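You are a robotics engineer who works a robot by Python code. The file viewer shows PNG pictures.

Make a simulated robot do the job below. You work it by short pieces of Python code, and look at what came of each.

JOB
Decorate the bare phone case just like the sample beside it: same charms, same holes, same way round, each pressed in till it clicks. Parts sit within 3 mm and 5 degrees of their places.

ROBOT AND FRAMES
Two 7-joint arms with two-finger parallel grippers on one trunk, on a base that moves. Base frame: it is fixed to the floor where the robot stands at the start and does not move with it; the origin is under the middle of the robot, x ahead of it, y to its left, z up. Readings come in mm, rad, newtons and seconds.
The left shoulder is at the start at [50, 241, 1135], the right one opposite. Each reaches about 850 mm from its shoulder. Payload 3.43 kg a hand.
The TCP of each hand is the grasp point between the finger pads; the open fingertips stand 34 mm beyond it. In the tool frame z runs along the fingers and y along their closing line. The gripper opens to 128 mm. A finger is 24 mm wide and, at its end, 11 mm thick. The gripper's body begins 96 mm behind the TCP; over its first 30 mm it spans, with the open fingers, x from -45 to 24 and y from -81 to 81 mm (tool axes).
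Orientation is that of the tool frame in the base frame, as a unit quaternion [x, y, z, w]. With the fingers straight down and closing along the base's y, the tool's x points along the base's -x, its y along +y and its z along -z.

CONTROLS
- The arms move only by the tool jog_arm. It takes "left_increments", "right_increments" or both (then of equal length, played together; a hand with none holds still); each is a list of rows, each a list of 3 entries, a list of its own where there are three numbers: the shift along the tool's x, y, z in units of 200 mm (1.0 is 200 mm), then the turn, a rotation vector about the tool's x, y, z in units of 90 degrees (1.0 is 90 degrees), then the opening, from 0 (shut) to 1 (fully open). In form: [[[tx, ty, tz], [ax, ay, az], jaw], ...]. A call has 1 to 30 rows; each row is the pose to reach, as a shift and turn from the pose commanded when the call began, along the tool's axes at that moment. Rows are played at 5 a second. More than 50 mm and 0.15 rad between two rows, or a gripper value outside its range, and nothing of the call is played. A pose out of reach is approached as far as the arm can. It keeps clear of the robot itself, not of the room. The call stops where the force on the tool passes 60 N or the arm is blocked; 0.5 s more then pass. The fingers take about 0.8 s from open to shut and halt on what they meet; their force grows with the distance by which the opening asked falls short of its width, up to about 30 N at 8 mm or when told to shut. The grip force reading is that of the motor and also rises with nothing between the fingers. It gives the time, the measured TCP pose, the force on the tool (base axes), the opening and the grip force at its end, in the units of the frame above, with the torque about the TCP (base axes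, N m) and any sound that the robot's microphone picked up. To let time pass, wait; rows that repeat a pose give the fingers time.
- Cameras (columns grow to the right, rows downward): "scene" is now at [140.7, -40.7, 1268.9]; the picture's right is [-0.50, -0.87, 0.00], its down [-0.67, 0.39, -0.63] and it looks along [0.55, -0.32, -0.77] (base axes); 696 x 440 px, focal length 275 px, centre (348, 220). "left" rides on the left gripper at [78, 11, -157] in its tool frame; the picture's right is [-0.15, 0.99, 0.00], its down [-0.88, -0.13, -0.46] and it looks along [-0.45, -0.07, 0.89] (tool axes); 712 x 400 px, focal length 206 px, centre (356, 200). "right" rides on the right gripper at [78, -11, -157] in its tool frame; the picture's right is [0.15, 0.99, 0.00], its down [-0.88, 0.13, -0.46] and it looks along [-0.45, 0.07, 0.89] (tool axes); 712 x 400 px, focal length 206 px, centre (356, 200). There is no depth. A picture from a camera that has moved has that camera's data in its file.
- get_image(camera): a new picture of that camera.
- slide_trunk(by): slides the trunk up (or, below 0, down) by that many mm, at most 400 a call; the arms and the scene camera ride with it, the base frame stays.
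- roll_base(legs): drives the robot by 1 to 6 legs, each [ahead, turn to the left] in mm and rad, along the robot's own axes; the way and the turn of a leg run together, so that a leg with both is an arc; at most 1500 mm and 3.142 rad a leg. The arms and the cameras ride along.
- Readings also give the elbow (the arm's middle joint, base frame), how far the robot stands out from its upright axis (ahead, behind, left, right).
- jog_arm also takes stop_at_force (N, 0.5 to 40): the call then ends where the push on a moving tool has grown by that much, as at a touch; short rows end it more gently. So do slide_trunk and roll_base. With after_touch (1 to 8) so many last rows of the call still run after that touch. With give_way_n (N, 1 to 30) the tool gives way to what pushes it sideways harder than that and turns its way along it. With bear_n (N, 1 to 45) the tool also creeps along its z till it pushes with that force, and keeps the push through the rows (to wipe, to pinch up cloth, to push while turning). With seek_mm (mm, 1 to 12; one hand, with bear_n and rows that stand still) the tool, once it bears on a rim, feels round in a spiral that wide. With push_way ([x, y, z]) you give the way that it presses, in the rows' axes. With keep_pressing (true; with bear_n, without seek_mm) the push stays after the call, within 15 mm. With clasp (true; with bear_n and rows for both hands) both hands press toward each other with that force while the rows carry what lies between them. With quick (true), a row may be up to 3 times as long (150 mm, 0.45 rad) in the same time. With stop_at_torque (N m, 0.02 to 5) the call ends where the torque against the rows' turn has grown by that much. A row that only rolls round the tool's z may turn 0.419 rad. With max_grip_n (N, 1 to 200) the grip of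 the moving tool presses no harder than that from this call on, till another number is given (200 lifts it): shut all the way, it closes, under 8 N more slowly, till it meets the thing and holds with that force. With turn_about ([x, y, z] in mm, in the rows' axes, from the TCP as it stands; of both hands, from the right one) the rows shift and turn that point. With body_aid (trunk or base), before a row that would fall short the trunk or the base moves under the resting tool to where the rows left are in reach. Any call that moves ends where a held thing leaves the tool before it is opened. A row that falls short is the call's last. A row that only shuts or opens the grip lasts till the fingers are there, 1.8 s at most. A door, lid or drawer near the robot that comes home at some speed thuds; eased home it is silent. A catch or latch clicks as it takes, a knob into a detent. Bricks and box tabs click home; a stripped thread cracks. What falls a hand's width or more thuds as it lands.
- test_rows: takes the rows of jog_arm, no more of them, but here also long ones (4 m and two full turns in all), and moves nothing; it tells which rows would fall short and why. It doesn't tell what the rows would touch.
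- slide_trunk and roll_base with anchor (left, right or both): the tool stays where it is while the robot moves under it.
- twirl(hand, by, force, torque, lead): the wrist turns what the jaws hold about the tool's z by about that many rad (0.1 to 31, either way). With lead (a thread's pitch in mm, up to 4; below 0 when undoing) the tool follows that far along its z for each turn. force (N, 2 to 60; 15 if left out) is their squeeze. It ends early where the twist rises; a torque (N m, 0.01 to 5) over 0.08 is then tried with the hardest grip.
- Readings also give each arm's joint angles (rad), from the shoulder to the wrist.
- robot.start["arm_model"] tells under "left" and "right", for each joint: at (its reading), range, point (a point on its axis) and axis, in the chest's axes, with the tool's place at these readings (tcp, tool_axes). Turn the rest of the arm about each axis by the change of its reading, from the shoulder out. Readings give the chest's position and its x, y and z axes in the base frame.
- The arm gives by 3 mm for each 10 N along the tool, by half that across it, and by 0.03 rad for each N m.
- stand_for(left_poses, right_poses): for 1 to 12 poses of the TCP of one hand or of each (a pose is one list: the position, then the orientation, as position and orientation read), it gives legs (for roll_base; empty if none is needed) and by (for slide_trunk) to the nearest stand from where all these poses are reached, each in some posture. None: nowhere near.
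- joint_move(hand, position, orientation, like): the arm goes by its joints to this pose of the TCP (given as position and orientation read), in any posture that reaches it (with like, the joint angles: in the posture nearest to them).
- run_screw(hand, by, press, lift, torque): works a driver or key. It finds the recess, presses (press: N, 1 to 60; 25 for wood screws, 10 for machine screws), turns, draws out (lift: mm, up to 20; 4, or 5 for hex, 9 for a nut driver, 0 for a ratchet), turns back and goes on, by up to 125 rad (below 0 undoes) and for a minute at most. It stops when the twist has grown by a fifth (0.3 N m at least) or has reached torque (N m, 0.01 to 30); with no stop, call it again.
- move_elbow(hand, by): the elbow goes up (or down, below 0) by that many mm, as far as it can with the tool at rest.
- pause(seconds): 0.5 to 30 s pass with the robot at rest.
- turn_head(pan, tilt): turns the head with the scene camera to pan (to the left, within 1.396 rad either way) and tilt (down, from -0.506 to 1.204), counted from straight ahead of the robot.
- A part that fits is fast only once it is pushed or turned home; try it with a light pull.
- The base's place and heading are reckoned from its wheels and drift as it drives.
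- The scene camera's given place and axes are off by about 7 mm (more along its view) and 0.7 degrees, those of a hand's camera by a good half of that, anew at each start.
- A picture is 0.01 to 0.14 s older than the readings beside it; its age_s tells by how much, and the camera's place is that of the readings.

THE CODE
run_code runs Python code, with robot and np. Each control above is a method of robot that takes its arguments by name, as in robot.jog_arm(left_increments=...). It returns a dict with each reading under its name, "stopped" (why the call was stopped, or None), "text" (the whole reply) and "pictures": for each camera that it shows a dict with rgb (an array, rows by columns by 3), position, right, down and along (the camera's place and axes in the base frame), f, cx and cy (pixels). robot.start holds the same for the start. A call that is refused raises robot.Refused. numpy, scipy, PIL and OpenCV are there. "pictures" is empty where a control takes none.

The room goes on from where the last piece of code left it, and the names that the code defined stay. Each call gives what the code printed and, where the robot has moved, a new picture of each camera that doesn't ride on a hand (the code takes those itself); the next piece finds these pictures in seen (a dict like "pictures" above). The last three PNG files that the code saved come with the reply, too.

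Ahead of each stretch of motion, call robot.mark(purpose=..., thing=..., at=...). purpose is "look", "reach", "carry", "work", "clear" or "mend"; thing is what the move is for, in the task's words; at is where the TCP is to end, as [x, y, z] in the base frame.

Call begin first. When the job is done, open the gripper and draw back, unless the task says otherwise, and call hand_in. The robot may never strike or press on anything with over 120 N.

Request:
begin()

```text
The code runs in /workdir/runs/start0.
t: 0.0
left_position: [438.6, 34.7, 1068.6]
left_orientation: [0.0, 1.0, 0.0, 0.0]
left_contact_force: [0.4, -0.4, 0.0]
left_torque: [-0.05, -0.02, 0.05]
left_gripper_width: 128.0
left_gripper_force: 0.0
left_joint angles: [1.946, 0.288, -1.522, 1.51, 1.925, -1.742, 1.262]
left_elbow: [330.3, 310.4, 1248.6]
right_position: [299.9, -220.1, 1049.5]
right_orientation: [0.001, 1.0, 0.0, -0.001]
right_contact_force: [0.2, 0.3, 0.9]
right_torque: [-0.01, -0.04, 0.0]
right_gripper_width: 127.9
right_gripper_force: 0.1
right_joint angles: [-0.274, 2.328, 0.702, 2.274, -0.819, 1.326, -2.157]
right_elbow: [126.5, -460.0, 1347.6]
trunk travel left (down, up): [-307.0, 95.0]
robot x, y, heading: [2.5, -0.1, 0.004]
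stands out: [484.0, 280.0, 369.0, 529.0]
chest position: [0.7, 0.1, 1134.6]
chest axes: [[1.0, 0.0, 0.0], [0.0, 1.0, 0.0], [0.0, 0.0, 1.0]]
head pan, tilt: [-0.522, 0.885]
at 0 s; pictures: scene
```

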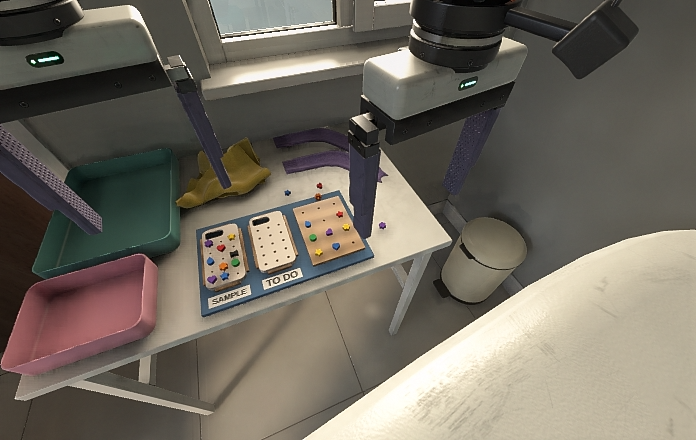

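```python
from PIL import Image
import json
print(robot.start.keys())
print(robot.start['arm_model'])
def save(p,name,box=None,s=1):
    im=Image.fromarray(p['rgb'])
    if box: im=im.crop(box)
    if s!=1: im=im.resize((int(im.width*s),int(im.height*s)),Image.BICUBIC)
    im.save(name)
P={}
for c in ['scene','left','right']:
    r=robot.get_image(camera=c)
    p=r['pictures'][c]; P[c]=p
    print(c,{k:v for k,v in p.items() if k!='rgb'})
save(P['scene'],'s.png',(180,160,410,330),5)
save(P['left'],'l.png',None,2)
save(P['right'],'r.png',None,2)
```

```text
dict_keys(['stopped', 'text', 't', 'left_position', 'left_orientation', 'left_contact_force', 'left_torque', 'left_gripper_width', 'left_gripper_force', 'left_joint angles', 'left_elbow', 'right_position', 'right_orientation', 'right_contact_force', 'right_torque', 'right_gripper_width', 'right_gripper_force', 'right_joint angles', 'right_elbow', 'trunk travel left (down, up)', 'robot x, y, heading', 'stands out', 'chest position', 'chest axes', 'head pan, tilt', 'pictures', 'arm_model'])
{'left': {'at': [1.94639, 0.28868, -1.52193, 1.50971, 1.9251, -1.74254, 1.26117], 'range': [[-1.15192, 2.96706], [-0.40143, 2.56563], [-2.56563, 2.56563], [0.03491, 2.51327], [-2.86234, 2.86234], [-2.00713, 2.00713], [-3.00197, 3.00197]], 'point': [[50.0, 176.7, 0.0], [50.0, 241.1, 0.0], [132.9, 267.6, 32.7], [331.4, 310.2, 112.0], [377.7, 227.0, 135.3], [439.0, 35.6, 170.2], [439.0, 35.6, 115.2]], 'axis': [[0.0, -1.0, 0.0], [-0.3669, 0.0, 0.9303], [-0.8918, -0.2846, -0.3517], [0.3794, -0.0468, -0.924], [-0.3005, 0.9383, -0.1709], [-0.9524, -0.305, 0.0], [-0.0001, 0.0001, 1.0]], 'slides': [False, False, False, False, False, False, False], 'tcp': [439.1, 35.6, -65.8], 'tool_axes': [[-1.0, -0.0003, -0.0001], [-0.0003, 1.0, -0.0001], [0.0001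, -0.0001, -1.0]]}, 'right': {'at': [-0.27471, 2.32809, 0.70197, 2.27399, -0.81908, 1.32575, -2.15723], 'range': [[-1.15192, 2.96706], [-0.40143, 2.56563], [-2.56563, 2.56563], [0.03491, 2.51327], [-2.86234, 2.86234], [-2.00713, 2.00713], [-3.00197, 3.00197]], 'point': [[50.0, -176.8, 0.0], [50.0, -241.2, 0.0], [67.3, -308.7, 61.5], [125.0, -457.5, 209.9], [190.6, -385.3, 200.0], [300.2, -220.4, 150.8], [300.2, -220.3, 95.8]], 'axis': [[0.0, -1.0, 0.0], [-0.9625, 0.0, 0.2713], [0.1864, -0.7267, 0.6612], [-0.471, 0.5246, 0.7092], [0.5372, 0.8083, -0.2411], [-0.8328, 0.5536, 0.0003], [0.0006, 0.0015, -1.0]], 'slides': [False, False, False, False, False, False, False], 'tcp': [300.3, -220.1, -85.2], 'tool_axes': [[-1.0, 0.0003, -0.0006], [0.0003, 1.0, 0.0015], [0.0006, 0.0015, -1.0]]}}
scene {'position': array([ 140.7,  -40.7, 1268.9]), 'right': array([-0.499 , -0.8666,  0.    ]), 'down': array([-0.6701,  0.3859, -0.634 ]), 'along': array([ 0.5495, -0.3164, -0.7733]), 'f': 274.7, 'cx': 348.0, 'cy': 220.0, 'age_s': 0.028}
left {'position': array([ 361.7,   45.1, 1225.8]), 'right': array([ 0.1462,  0.9893, -0.    ]), 'down': array([ 0.8806, -0.1301,  0.4557]), 'along': array([ 0.4508, -0.0667, -0.8902]), 'f': 206.1, 'cx': 356.0, 'cy': 200.0, 'age_s': 0.042}
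right {'position': array([ 221.9, -231. , 1208.3]), 'right': array([-0.1455,  0.9894,  0.0011]), 'down': array([0.8809, 0.1291, 0.4554]), 'along': array([ 0.4504,  0.0671, -0.8903]), 'f': 206.1, 'cx': 356.0, 'cy': 200.0, 'age_s': 0.045}
at 0 s; pictures: s.png, l.png, r.png
```

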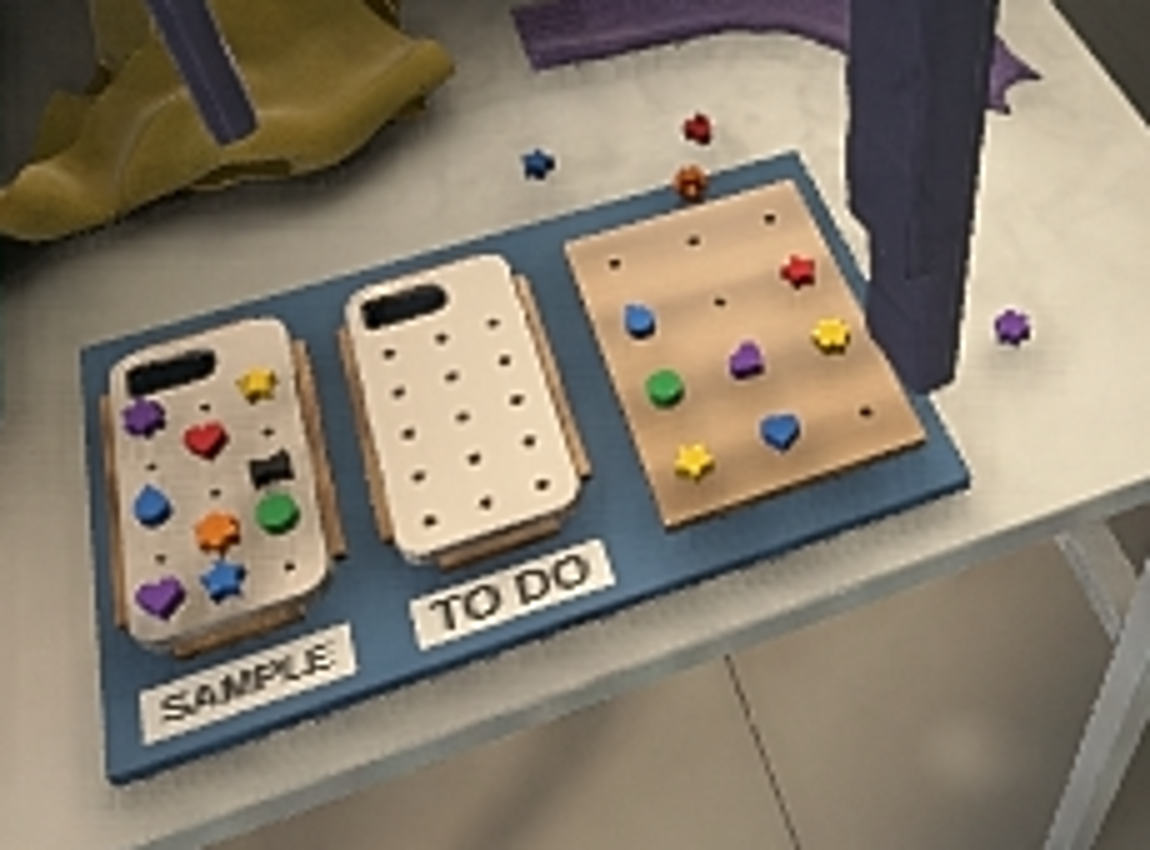

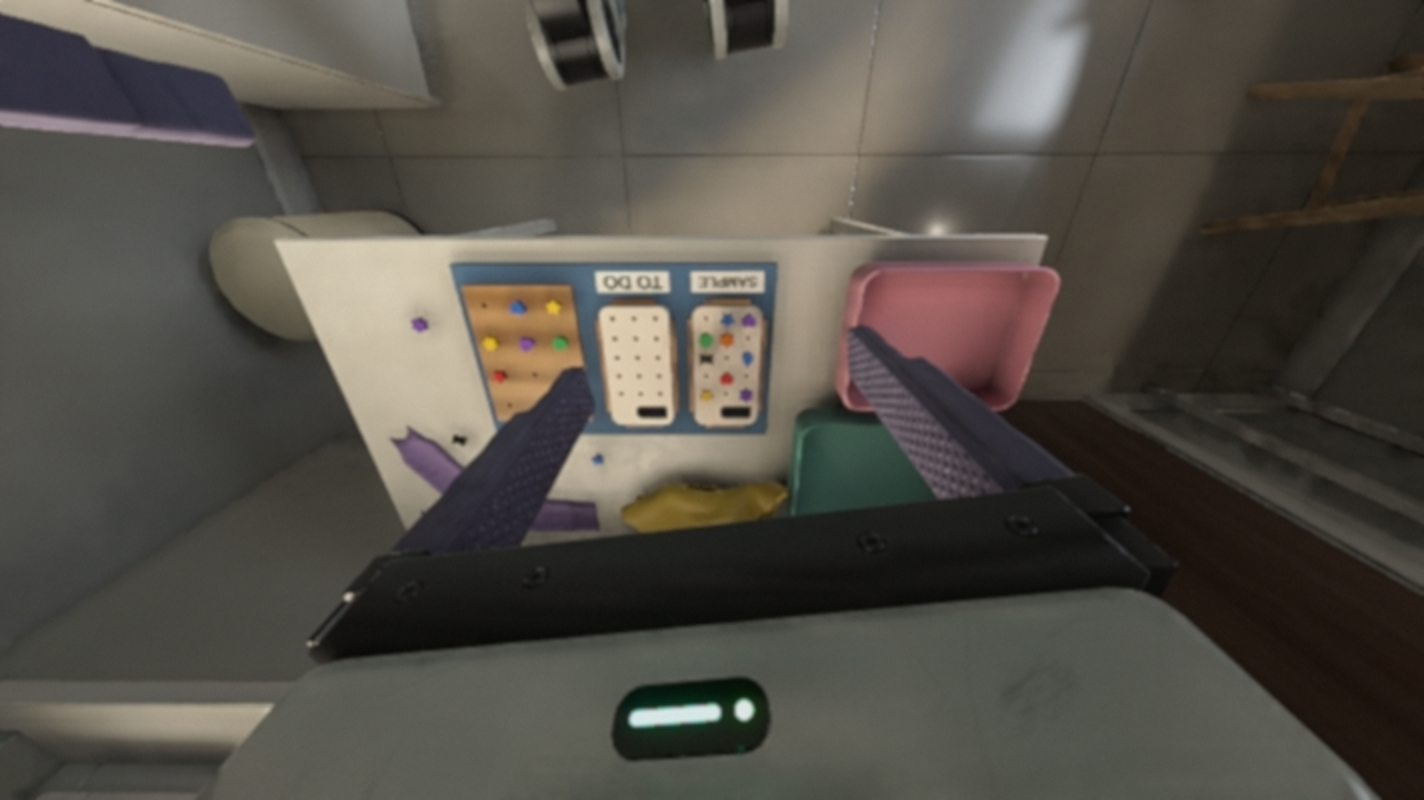

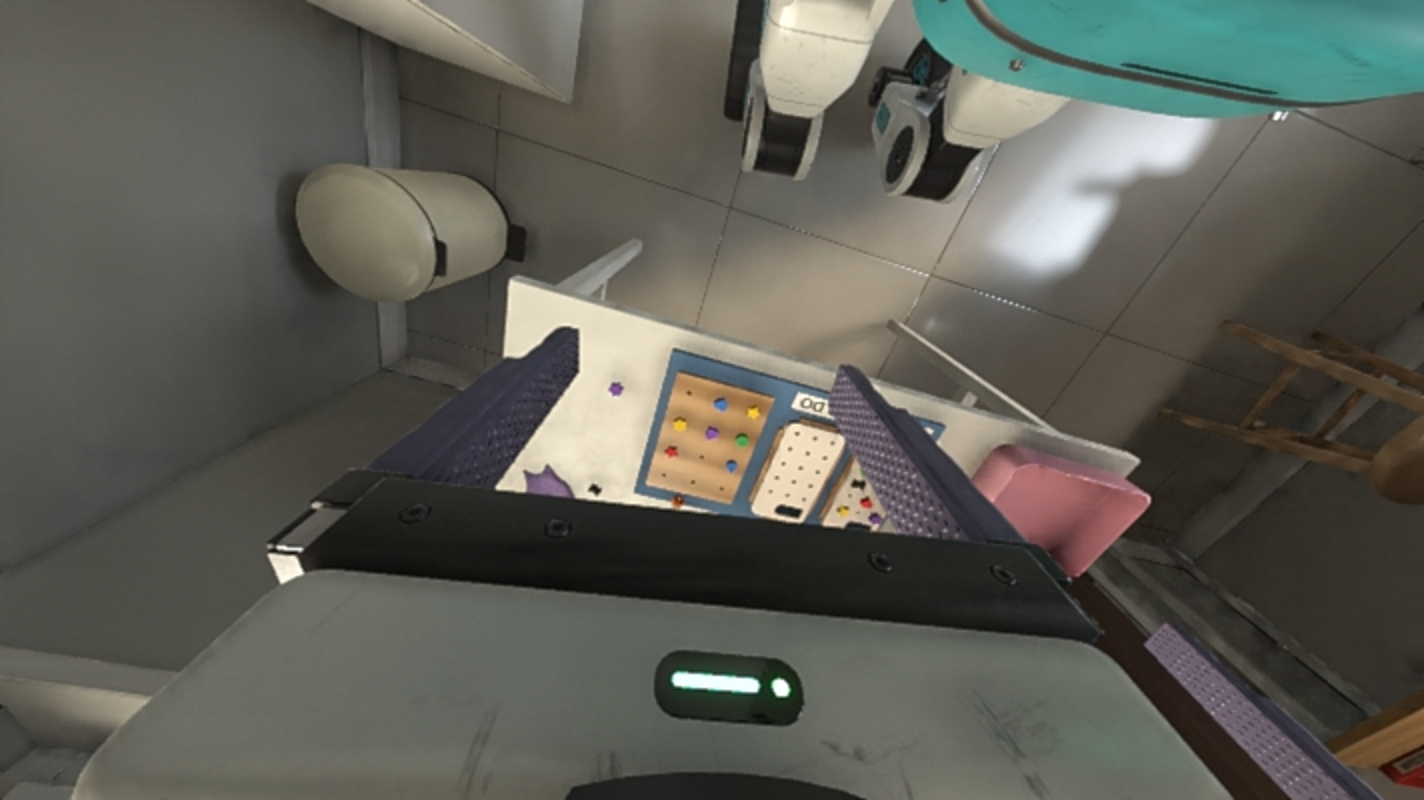

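```python
import cv2
def grab(c,n=4):
    acc=None
    for i in range(n):
        r=robot.get_image(camera=c); p=r['pictures'][c]
        a=p['rgb'].astype(np.float32)
        acc=a if acc is None else acc+a
    p=dict(p); p['rgb']=np.clip(acc/n+0.5,0,255).astype(np.uint8); p['f32']=acc/n
    return p,r
for c in ['scene','left','right']:
    a=P[c]['rgb'].astype(float)
    P[c],r=grab(c,6)
    print(c,np.std(a-P[c]['f32']))
print(r['text'])
save(P['scene'],'s.png',(270,170,400,270),9)
save(P['left'],'l.png',(195,120,395,250),7)
save(P['right'],'r.png',(280,165,460,275),7)
```

```text
scene 0.8244971214863441
left 3.7966601182122104
right 0.9270866389642796
taken
at 0 s; pictures: s.png, l.png, r.png
```

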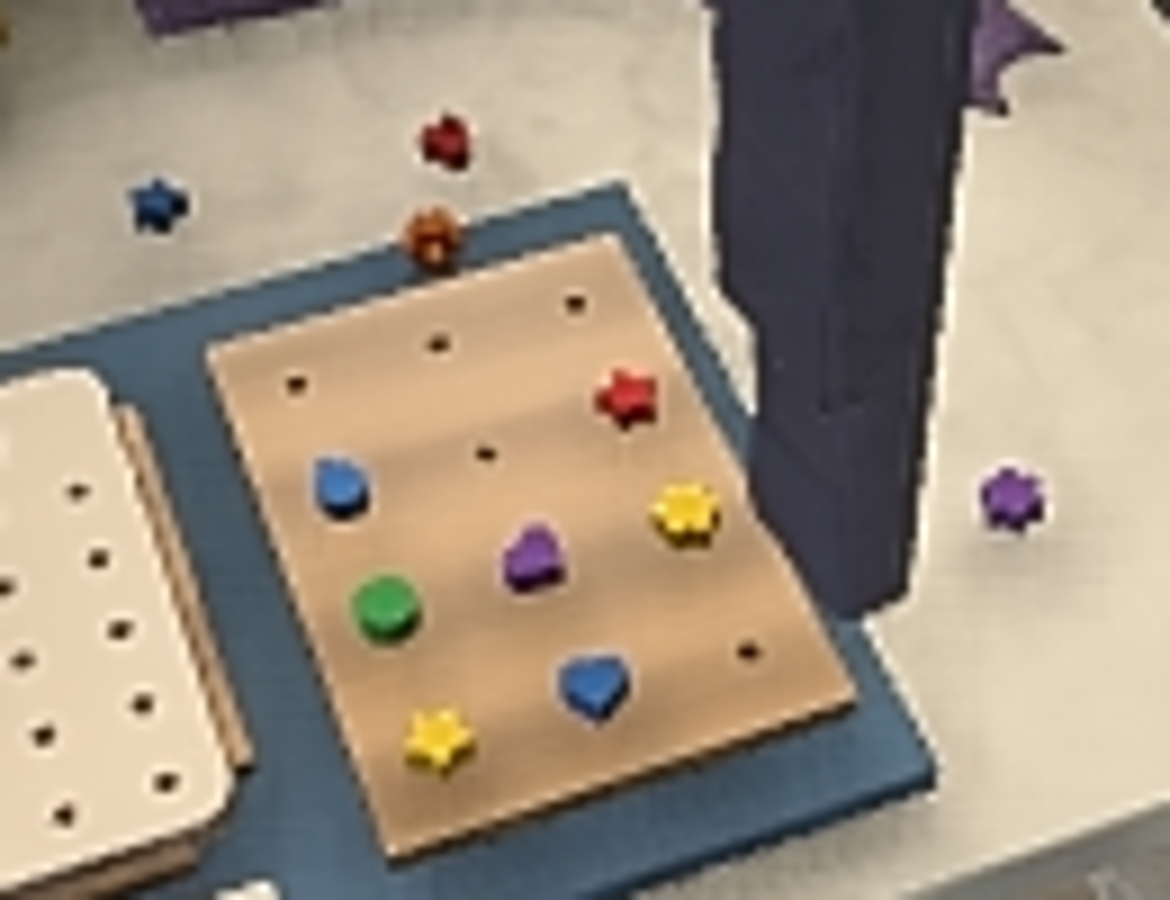

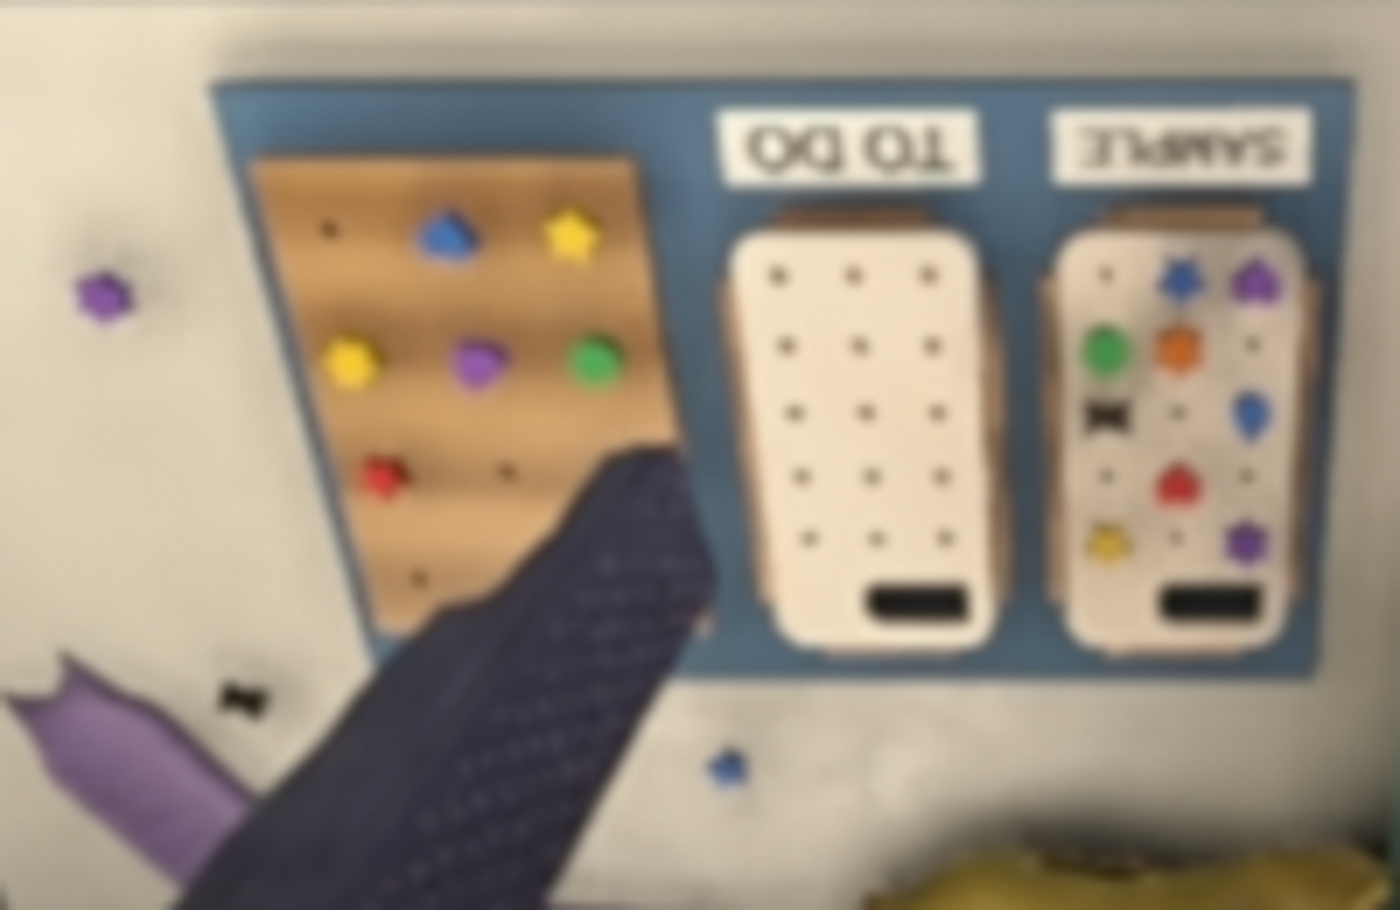

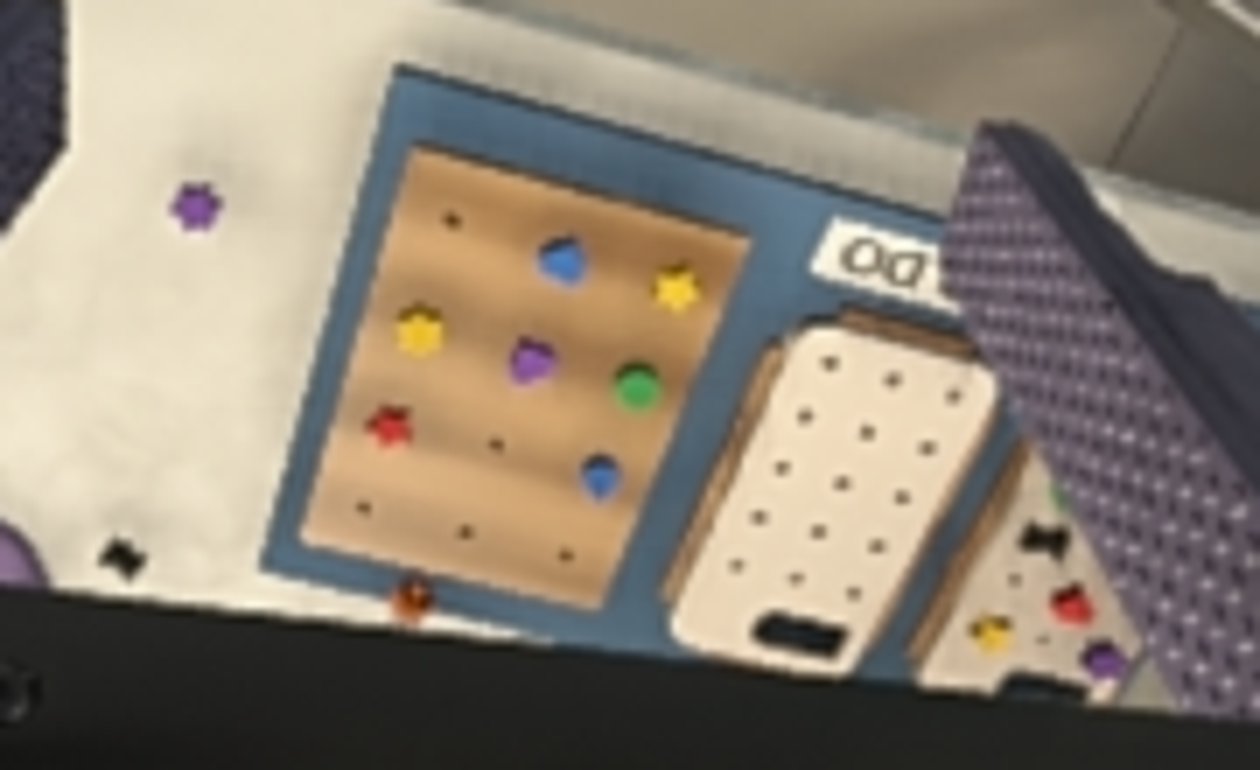

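```python
from scipy.spatial.transform import Rotation as Rot
from scipy.optimize import least_squares
from scipy import ndimage as ndi
np.set_printoptions(precision=2,suppress=True,linewidth=160)
def ray(p,uv):
    d=p['along']+p['right']*(uv[0]-p['cx'])/p['f']+p['down']*(uv[1]-p['cy'])/p['f']
    return d/np.linalg.norm(d)
def proj(p,X):
    X=np.asarray(X,float)-p['position']
    z=X@p['along']
    return np.stack([p['cx']+p['f']*(X@p['right'])/z,p['cy']+p['f']*(X@p['down'])/z],-1)
def onz(p,uv,z):
    d=ray(p,uv); return p['position']+d*(z-p['position'][2])/d[2]
def tri(obs):
    A=np.zeros((3,3));b=np.zeros(3)
    for p,uv in obs:
        d=ray(p,uv);M=np.eye(3)-np.outer(d,d);A+=M;b+=M@p['position']
    X=np.linalg.solve(A,b)
    return X,[proj(p,X)-np.array(uv) for p,uv in obs]
def darkspot(p,uv,r=2.5):
    g=p['f32'].mean(2); u,v=uv
    for it in range(4):
        x0,y0=int(u),int(v); R=int(np.ceil(r))+1
        ys,xs=np.mgrid[y0-R:y0+R+1,x0-R:x0+R+1]
        sub=g[ys,xs]; d=np.hypot(xs+.5-u,ys+.5-v)
        bg=np.median(sub[(d>r-0.3)&(d<r+1.2)])
        w=np.clip(bg-sub-3,0,None)*(d<r)
        u=(w*(xs+.5)).sum()/w.sum(); v=(w*(ys+.5)).sum()/w.sum()
    return np.array([u,v])
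# case holes: row 0 = near the camera cut-out, col 0 = left (+y)
S=[[(389,354),(441,338),(493,322)],[(398,392),(451,376),(504,360)],[(408,433),(462,416),(516,400)],[(419,476),(474,459),(529,441)],[(430,520),(486,502),(542,484)]]
L=[[(945,538),(877,538),(810,538)],[(941,477),(872,477),(802,477)],[(937,412),(866,412),(795,412)],[(933,346),(860,346),(787,346)],[(929,275),(854,275),(779,275)]]
R_=[[(854,594),(796,579),(737,565)],[(877,546),(818,531),(759,517)],[(902,497),(842,483),(782,468)],[(927,447),(867,432),(805,416)],[(954,395),(892,379),(830,363)]]
H0={}
for i in range(5):
    for j in range(3):
        o=[(P['scene'],darkspot(P['scene'],np.array(S[i][j])/5+[180,160])),(P['left'],darkspot(P['left'],np.array(L[i][j])/7+[195,120],3)),(P['right'],darkspot(P['right'],np.array(R_[i][j])/7+[280,165]))]
        H0[i,j]=o
        X,e=tri(o);print(i,j,X,np.array(e).ravel())
sc=lambda a:(P['scene'],np.array(a)/9+[270,170]); lf=lambda a:(P['left'],np.array(a)/7+[195,120]); rt=lambda a:(P['right'],np.array(a)/7+[280,165])
for n,o in dict(bh=[sc((749,652)),lf((329,229)),rt((452,219))],bh2=[sc((486,453)),lf((506,470)),rt((496,444))],bh3=[sc((575,303)),lf((419,578)),rt((364,508))],
  ystar=[sc((440,738)),lf((571,236)),rt((677,289))],green=[sc((386,606)),lf((595,360)),rt((637,386))],pheart=[sc((534,558)),lf((480,362)),rt((532,362))],drop=[sc((341,486)),rt((601,477))],
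  pfl=[sc((1012,499)),lf((104,296)),rt((196,206))],bow=[lf((243,700)),rt((122,558))],bstar=[sc((159,205)),lf((728,767))],ofl=[sc((433,240)),rt((412,598))],
  matc=[sc((935,765)),lf((212,85)),rt((396,68))]).items():
    X,e=tri(o);print(n,X,np.array(e).ravel())
X,e=tri([(P['scene'],(454,242)),(P['left'],(137.5,120)),(P['right'],(255,139))]);print('table corner',X,e)
print(onz(P['scene'],sc((447,142))[1],X[2]+5))
```

```text
0 0 [575.87 -51.2  767.02] [-0.43 -1.01  0.08 -0.09 -0.05 -0.87]
0 1 [572.63 -75.24 766.66] [-0.4  -0.97  0.12 -0.18 -0.09 -0.76]
0 2 [569.25 -99.17 766.59] [-0.39 -0.97  0.07 -0.05 -0.01 -0.88]
1 0 [552.59 -47.86 766.63] [-0.47 -0.88  0.04 -0.1  -0.09 -0.76]
1 1 [549.14 -71.78 766.52] [-0.41 -0.89  0.06 -0.08 -0.06 -0.78]
1 2 [545.35 -95.84 767.06] [-0.39 -0.86  0.06 -0.06 -0.04 -0.78]
2 0 [529.21 -44.47 766.26] [-0.5  -0.9   0.05 -0.15 -0.13 -0.75]
2 1 [525.54 -68.3  766.65] [-0.43 -0.94  0.08 -0.09 -0.06 -0.81]
2 2 [522.08 -92.38 766.78] [-0.46 -0.85  0.05 -0.09 -0.08 -0.76]
3 0 [505.65 -41.09 766.56] [-0.5  -0.91  0.06 -0.12 -0.11 -0.76]
3 1 [502.   -65.02 766.76] [-0.45 -0.88  0.08 -0.13 -0.1  -0.74]
3 2 [498.46 -89.01 766.75] [-0.41 -0.84  0.08 -0.11 -0.08 -0.72]
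4 0 [481.8  -37.71 766.61] [-0.55 -0.75 -0.02 -0.08 -0.13 -0.69]
4 1 [478.36 -61.49 766.9 ] [-0.44 -0.91  0.09 -0.09 -0.08 -0.77]
4 2 [474.88 -85.58 766.91] [-0.41 -0.87  0.11 -0.13 -0.09 -0.72]
bh [ 439.81 -226.12  762.99] [-0.11 -0.64  0.21 -0.03  0.03 -0.54]
bh2 [ 529.57 -198.49  763.13] [-0.04 -0.67  0.17  0.04  0.12 -0.61]
bh3 [ 565.96 -244.39  762.94] [-0.11 -0.71  0.14  0.03  0.12 -0.69]
ystar [ 451.44 -146.48  770.48] [-0.42 -0.81  0.14 -0.25 -0.16 -0.61]
green [ 493.21 -152.47  769.38] [-0.17 -0.66  0.14 -0.05  0.01 -0.56]
pheart [ 488.74 -191.22  768.59] [-0.31 -0.64  0.03  0.07  0.02 -0.7 ]
drop [ 534.9  -158.59  768.22] [-0.4  -0.66 -0.04 -0.69]
pfl [ 451.82 -314.54  754.88] [-0.03 -0.52  0.2   0.03  0.09 -0.48]
bow [ 610.97 -336.8   755.68] [-0.18  0.36  0.19 -0.35]
bstar [ 670.28 -161.02  750.87] [ 0.1  -0.21  0.15 -0.17]
ofl [ 611.38 -221.7   758.58] [-0.27 -0.52 -0.01 -0.55]
matc [ 392.85 -251.24  752.94] [-0.14 -0.03 -0.09  0.1  -0.02 -0.16]
table corner [ 339.91 -441.92  736.16] [array([-0.81, -1.06]), array([ 0.51, -0.43]), array([-0.57, -1.05])]
[ 660.94 -249.79  741.16]
at 0 s; pictures: none, as the robot has not moved
```

```python
def rectify(p,c,z,w,h,s=6,ang=0):
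    # top view: picture up = +x turned by ang, picture left = +y
    us,vs=np.meshgrid((np.arange(int(w*s))+.5)/s-w/2,(np.arange(int(h*s))+.5)/s-h/2)
    ex=np.array([np.cos(ang),np.sin(ang)]);ey=np.array([-np.sin(ang),np.cos(ang)])
    X=np.stack([c[0]-vs*ex[0]-us*ey[0],c[1]-vs*ex[1]-us*ey[1],np.full_like(us,z)],-1)
    uv=proj(p,X).astype(np.float32)-.5
    return cv2.remap(p['rgb'],uv[...,0],uv[...,1],cv2.INTER_CUBIC)
A0=np.radians(-8.2)
Image.fromarray(np.hstack([rectify(P[c],(545,35),771,100,150,6,A0) for c in ['scene','left']])).save('a.png')
g=lambda a:(255*(a/255.)**0.6).astype(np.uint8)
Image.fromarray(g(P['scene']['rgb'])).crop((0,40,520,260)).resize((1560,660),Image.BICUBIC).save('b.png')
Image.fromarray(g(P['right']['rgb'])).crop((170,0,560,290)).resize((1560,1160),Image.BICUBIC).save('c.png')
for uv in [(388,88),(456,97)]: print(onz(P['right'],uv,100))
for uv in [(279,164),(289,164),(289,186),(420,183),(427,183),(415,200)]: print(uv,onz(P['right'],uv,1049.5-34))
for uv in [(352,236),(366,238),(371,235),(445,191),(452,194),(457,191)]: print(uv,onz(P['scene'],uv,1049.5-34))
```

```text
[172.32 -84.32 100.  ]
[161.96 247.73 100.  ]
(279, 164) [ 291.63 -295.6  1015.5 ]
(289, 164) [ 290.23 -286.06 1015.5 ]
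(289, 186) [ 313.5  -286.08 1015.5 ]
(420, 183) [ 291.03 -155.4  1015.5 ]
(427, 183) [ 290.   -148.41 1015.5 ]
(415, 200) [ 310.45 -155.11 1015.5 ]
(352, 236) [ 298.08 -136.57 1015.5 ]
(366, 238) [ 287.76 -148.89 1015.5 ]
(371, 235) [ 288.47 -156.09 1015.5 ]
(445, 191) [ 299.99 -278.59 1015.5 ]
(452, 194) [ 291.33 -282.63 1015.5 ]
(457, 191) [ 292.17 -292.18 1015.5 ]
at 0 s; pictures: a.png, b.png, c.png
```

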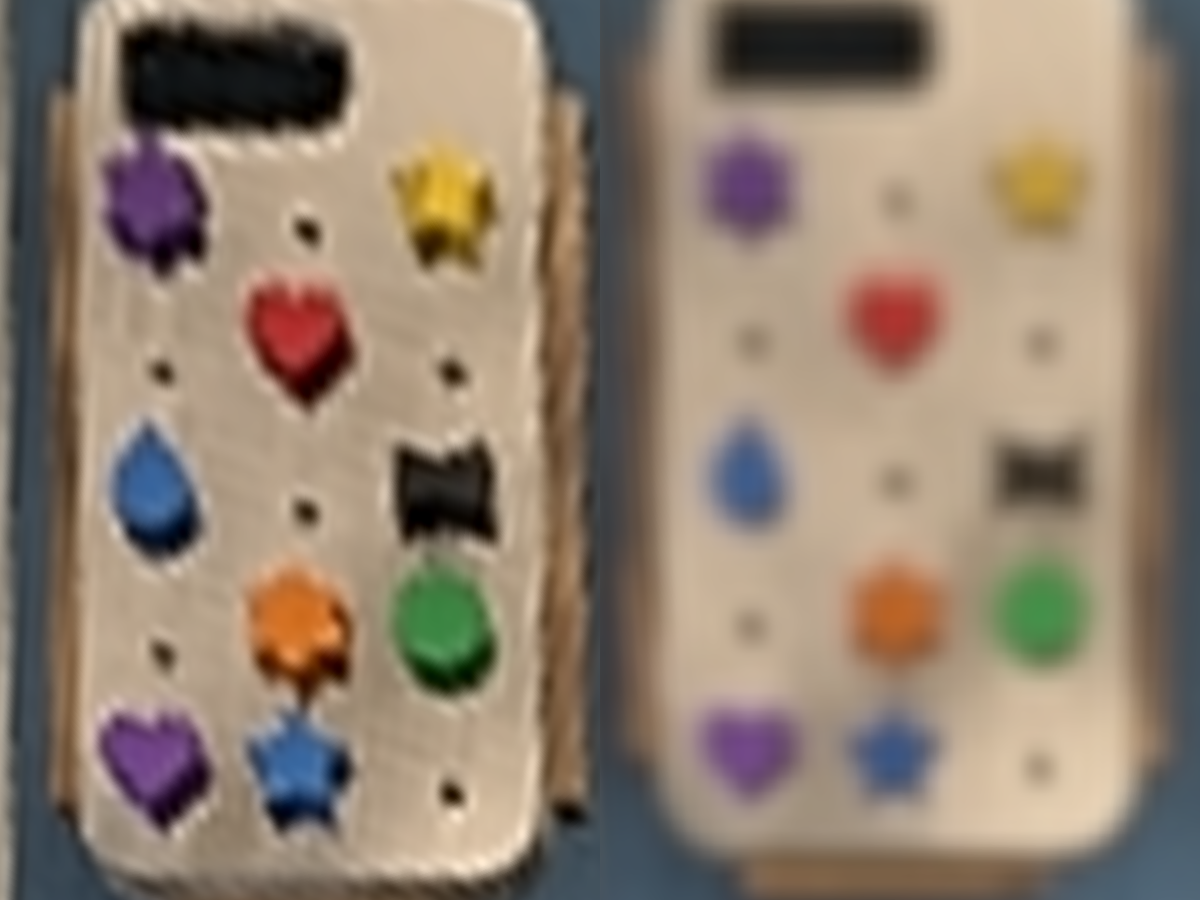

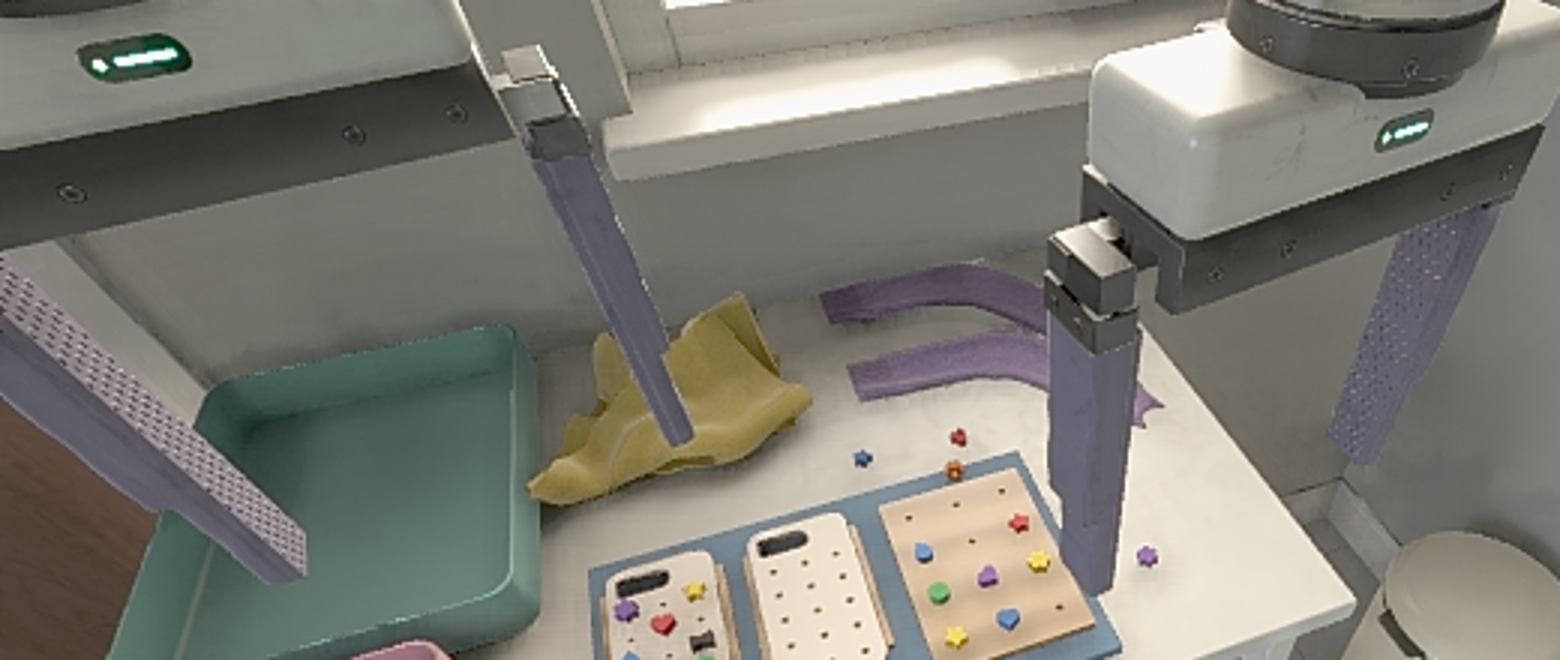

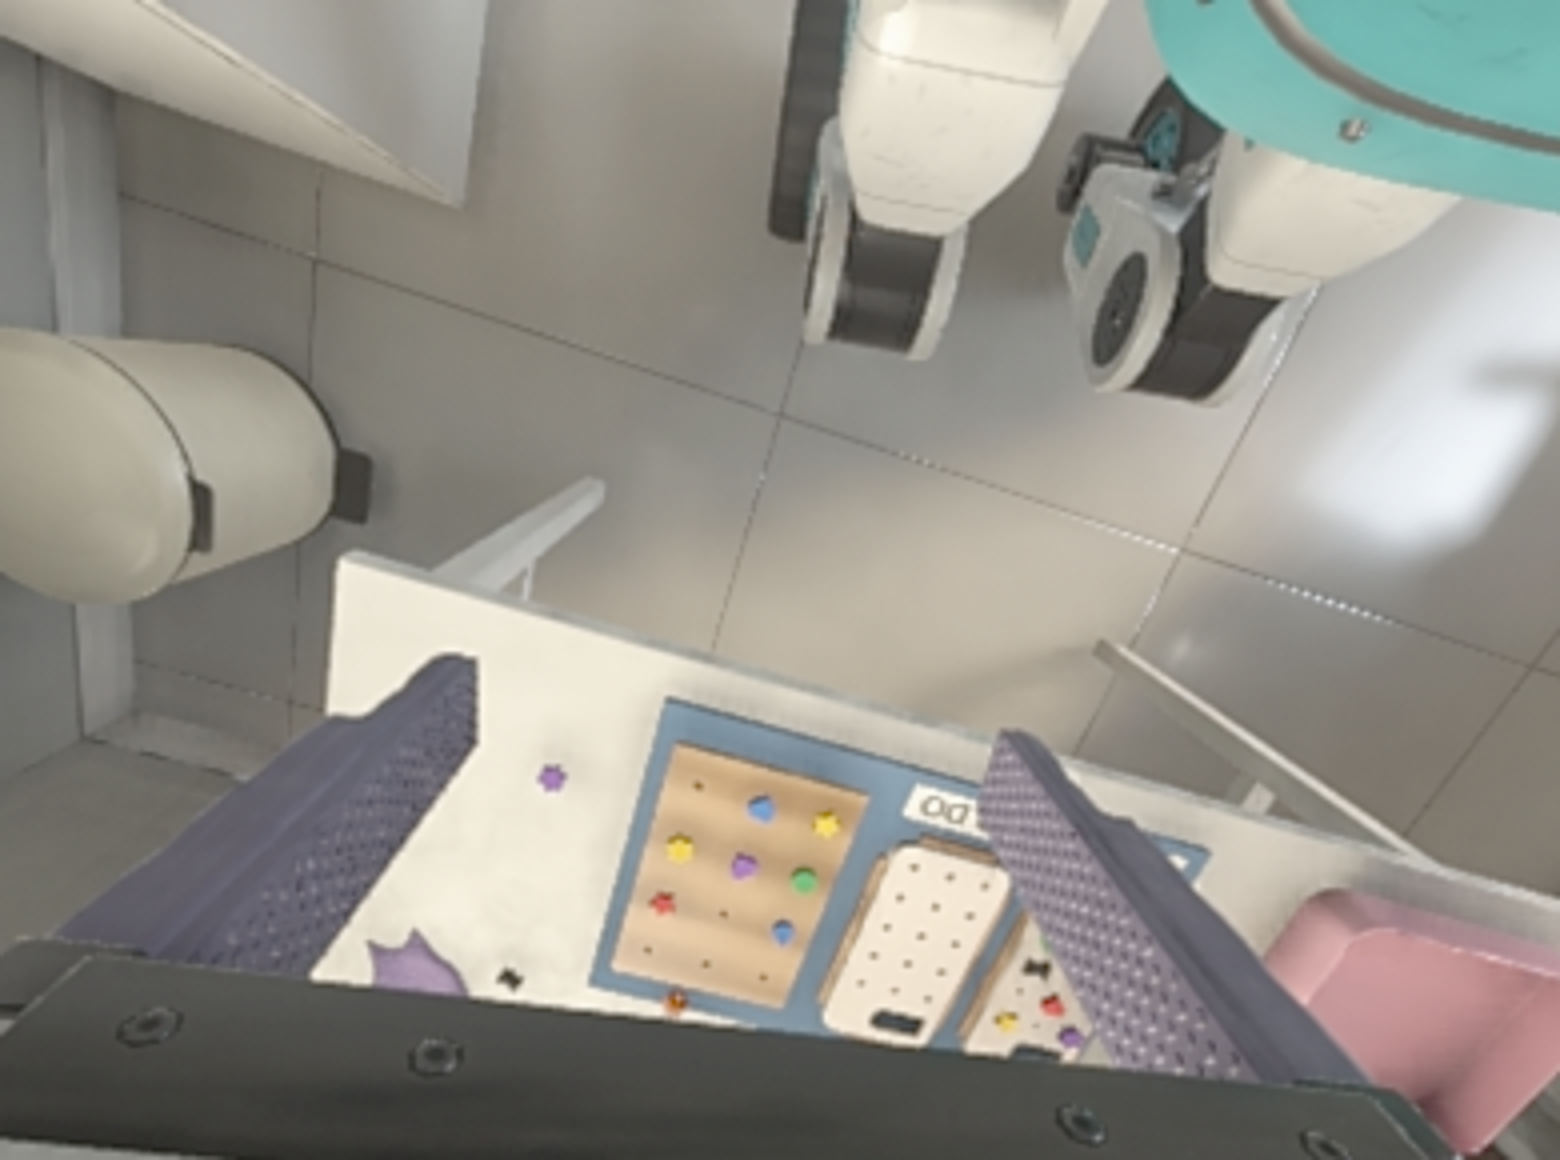

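```python
def crop(p,X,r=8,s=20,gam=0.7,interp=cv2.INTER_LANCZOS4):
    u,v=proj(p,X) if len(X)==3 else X
    u=int(round(u));v=int(round(v))
    im=np.pad(p['rgb'],((200,200),(200,200),(0,0)))[v-r+200:v+r+200,u-r+200:u+r+200]
    if im.shape[:2]!=(2*r,2*r): im=np.zeros((2*r,2*r,3),np.uint8)
    im=(255*(im/255.)**gam).astype(np.uint8)
    return cv2.resize(im,None,fx=s,fy=s,interpolation=interp)
loose=dict(pfl=(451.8,-314.5,754.9),bow=(611,-336.8,755.7),bstar=(670.3,-161,750.9),ofl=(611.4,-221.7,758.6),rheart=onz(P['scene'],sc((447,142))[1],752))
print(loose)
Image.fromarray(np.vstack([np.hstack([crop(P[c],X) for X in loose.values()]) for c in ['scene','left','right']])).save('a.png')
print('cab',tri([(P['right'],(286,51)),(P['left'],(219,52))]))
print('pink',tri([(P['scene'],(150,256)),(P['left'],(421,203))]),tri([(P['scene'],(153,331)),(P['left'],(428,135))]))
print('green',tri([(P['scene'],(175,240)),(P['left'],(400,208))]))
# sill front edge: intersect planes
def plane(p,a,b):
    n=np.cross(ray(p,a),ray(p,b));return n,n@p['position']
n,d=plane(P['left'],(10,342),(130,341))
for uv in [(210,99),(300,87),(360,79)]:
    r_=ray(P['scene'],uv);o=P['scene']['position'];print('sill',o+r_*(d-n@o)/(n@r_))
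print('table back',onz(P['scene'],(260,137),748),'purple thing',onz(P['scene'],(286,173),748),onz(P['scene'],(325,165),748),onz(P['scene'],(348,170),748),onz(P['scene'],(381,182),748),onz(P['scene'],(270,175),748))
```

```text
{'pfl': (451.8, -314.5, 754.9), 'bow': (611, -336.8, 755.7), 'bstar': (670.3, -161, 750.9), 'ofl': (611.4, -221.7, 758.6), 'rheart': array([ 650.25, -245.5 ,  752.  ])}
cab (array([  85.47, -585.54,   10.91]), [array([ 0.18, -0.46]), array([-0.04,  0.53])])
pink (array([633.06, 174.53, 755.5 ]), [array([-0.06,  0.03]), array([-0.07,  0.02])]) (array([468.13, 195.66, 736.06]), [array([-0.58,  0.34]), array([-0.46,  0.18])])
green (array([626.24, 114.64, 779.9 ]), [array([-0.78,  0.57]), array([-0.7 ,  0.34])])
sill [862.49 -74.33 943.35]
sill [ 951.86 -337.62  875.33]
sill [1045.73 -614.18  803.87]
table back [ 957.16 -179.83  748.  ] purple thing [ 749.31 -187.09  748.  ] [ 725.33 -299.48  748.  ] [ 672.34 -346.83  748.  ] [ 583.08 -400.75  748.  ] [ 763.94 -144.62  748.  ]
at 0 s; pictures: a.png
```

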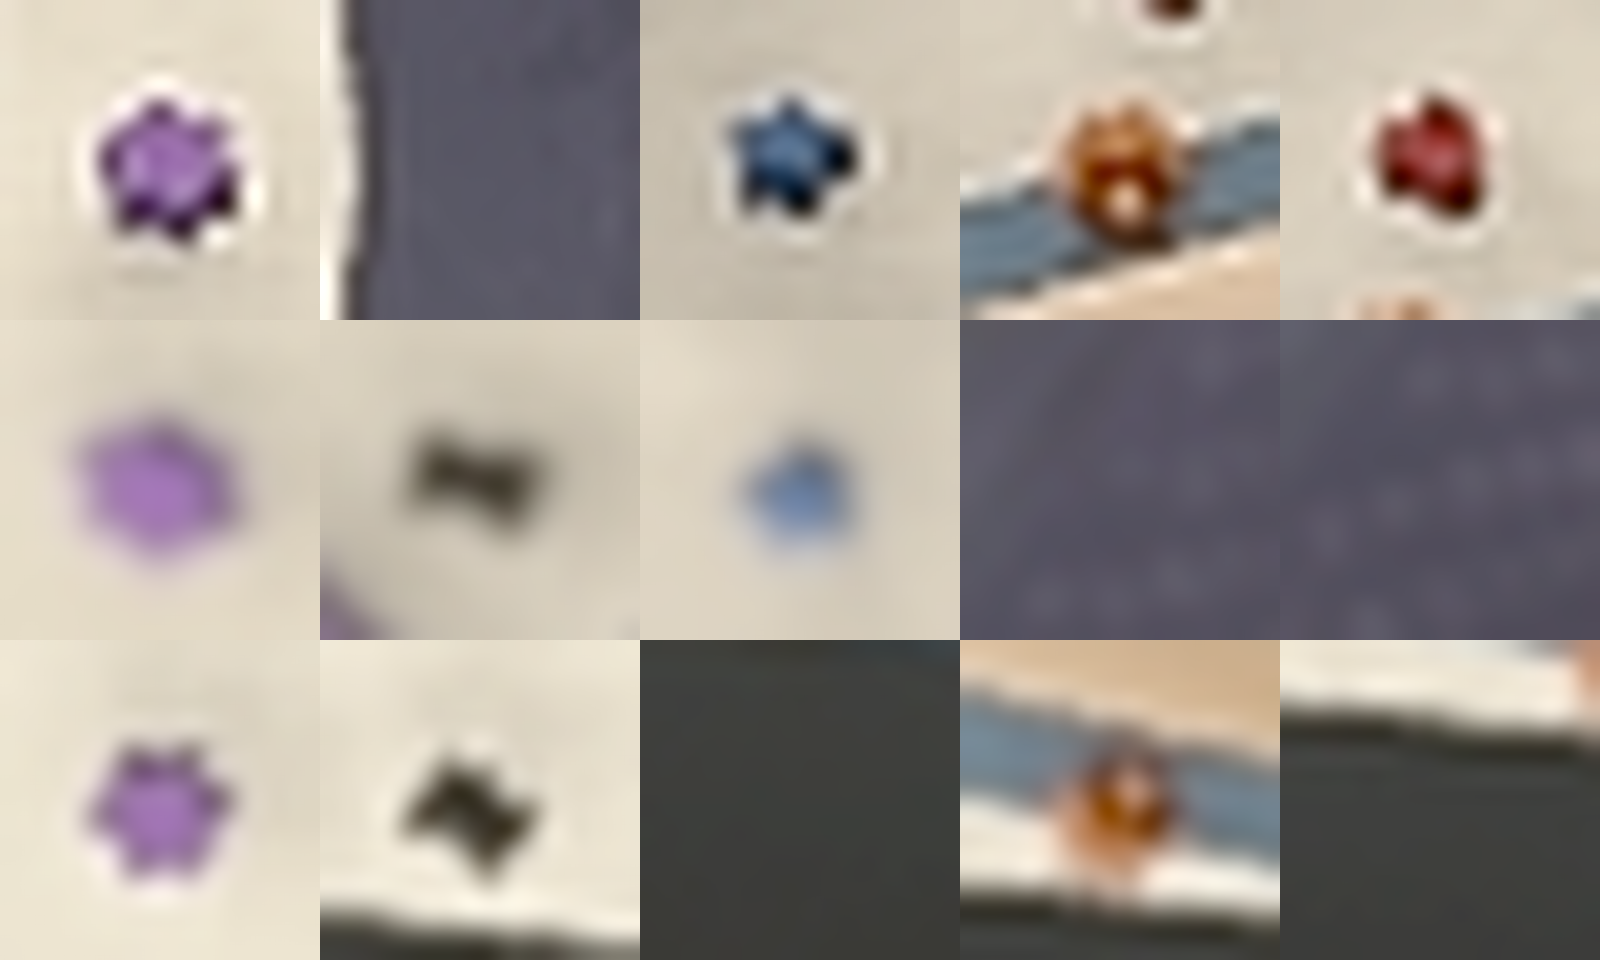

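```python
ST=dict(robot.start)
VIEWS=[]
def upd(r):
    for k,v in r.items():
        if k!='pictures': ST[k]=v
    return r
def snap(tag,cams=('scene','right'),n=3):
    out={'tag':tag,'st':{k:v for k,v in ST.items() if k not in('pictures','arm_model')}}
    for c in cams:
        out[c],_=grab(c,n if c!='left' else 8)
    VIEWS.append(out);return out
VIEWS.append(dict(tag='start',st={k:v for k,v in ST.items() if k not in('pictures','arm_model')},**P))
robot.mark(purpose='reach',thing='purple heart charm',at=[420,-220,890])
r=upd(robot.roll_base(legs=[[125,0]]));print(r['text'])
snap('rolled',('scene','left','right'))
r=upd(robot.slide_trunk(by=-160));print(r['text'])
V=snap('lowered',('scene','left','right'))
save(V['left'],'l.png',(100,60,500,300),4)
save(V['right'],'r.png',(200,100,600,300),4)
```

```text
t: 1.7
left_position: [560.3, 35.6, 1070.0]
left_orientation: [0.001, 1.0, 0.0, 0.0]
left_contact_force: [-0.9, 0.4, -0.3]
left_torque: [-0.01, 0.0, -0.01]
left_gripper_width: 128.0
left_gripper_force: 0.1
left_joint angles: [1.946, 0.288, -1.522, 1.51, 1.925, -1.742, 1.262]
left_elbow: [458.2, 308.2, 1248.2]
right_position: [420.5, -220.4, 1049.4]
right_orientation: [0.001, 1.0, 0.0, 0.0]
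right_contact_force: [-0.7, -0.1, 0.2]
right_torque: [0.05, 0.0, 0.02]
right_gripper_width: 127.9
right_gripper_force: 0.0
right_joint angles: [-0.274, 2.328, 0.702, 2.274, -0.819, 1.326, -2.157]
right_elbow: [246.7, -457.3, 1343.0]
trunk travel left (down, up): [-307.0, 94.0]
robot x, y, heading: [123.2, 0.7, -0.004]
stands out: [484.0, 280.0, 369.0, 529.0]
chest position: [121.3, 0.8, 1135.6]
chest axes: [[1.0, -0.0015, 0.0004], [0.0015, 1.0, 0.0], [-0.0004, 0.0, 1.0]]
head pan, tilt: [-0.522, 0.883]
t: 4.2
left_position: [560.3, 34.6, 910.6]
left_orientation: [0.001, 1.0, 0.0, 0.0]
left_contact_force: [0.6, 0.2, -0.5]
left_torque: [0.01, -0.01, 0.01]
left_gripper_width: 128.0
left_gripper_force: 0.0
left_joint angles: [1.948, 0.288, -1.522, 1.508, 1.927, -1.744, 1.26]
left_elbow: [453.3, 309.9, 1088.8]
right_position: [421.6, -221.1, 890.5]
right_orientation: [0.001, 1.0, 0.0, 0.0]
right_contact_force: [-0.3, 0.8, -0.7]
right_torque: [-0.01, -0.04, -0.02]
right_gripper_width: 127.9
right_gripper_force: 0.0
right_joint angles: [-0.272, 2.328, 0.702, 2.274, -0.819, 1.326, -2.157]
right_elbow: [248.3, -455.8, 1187.3]
trunk travel left (down, up): [-147.0, 254.0]
robot x, y, heading: [123.5, 0.7, -0.004]
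stands out: [484.0, 280.0, 369.0, 529.0]
chest position: [121.3, 0.1, 974.4]
chest axes: [[1.0, -0.0015, 0.0], [0.0015, 1.0, 0.0], [0.0, 0.0, 1.0]]
head pan, tilt: [-0.522, 0.883]
at 4 s; pictures: scene, l.png, r.png
```

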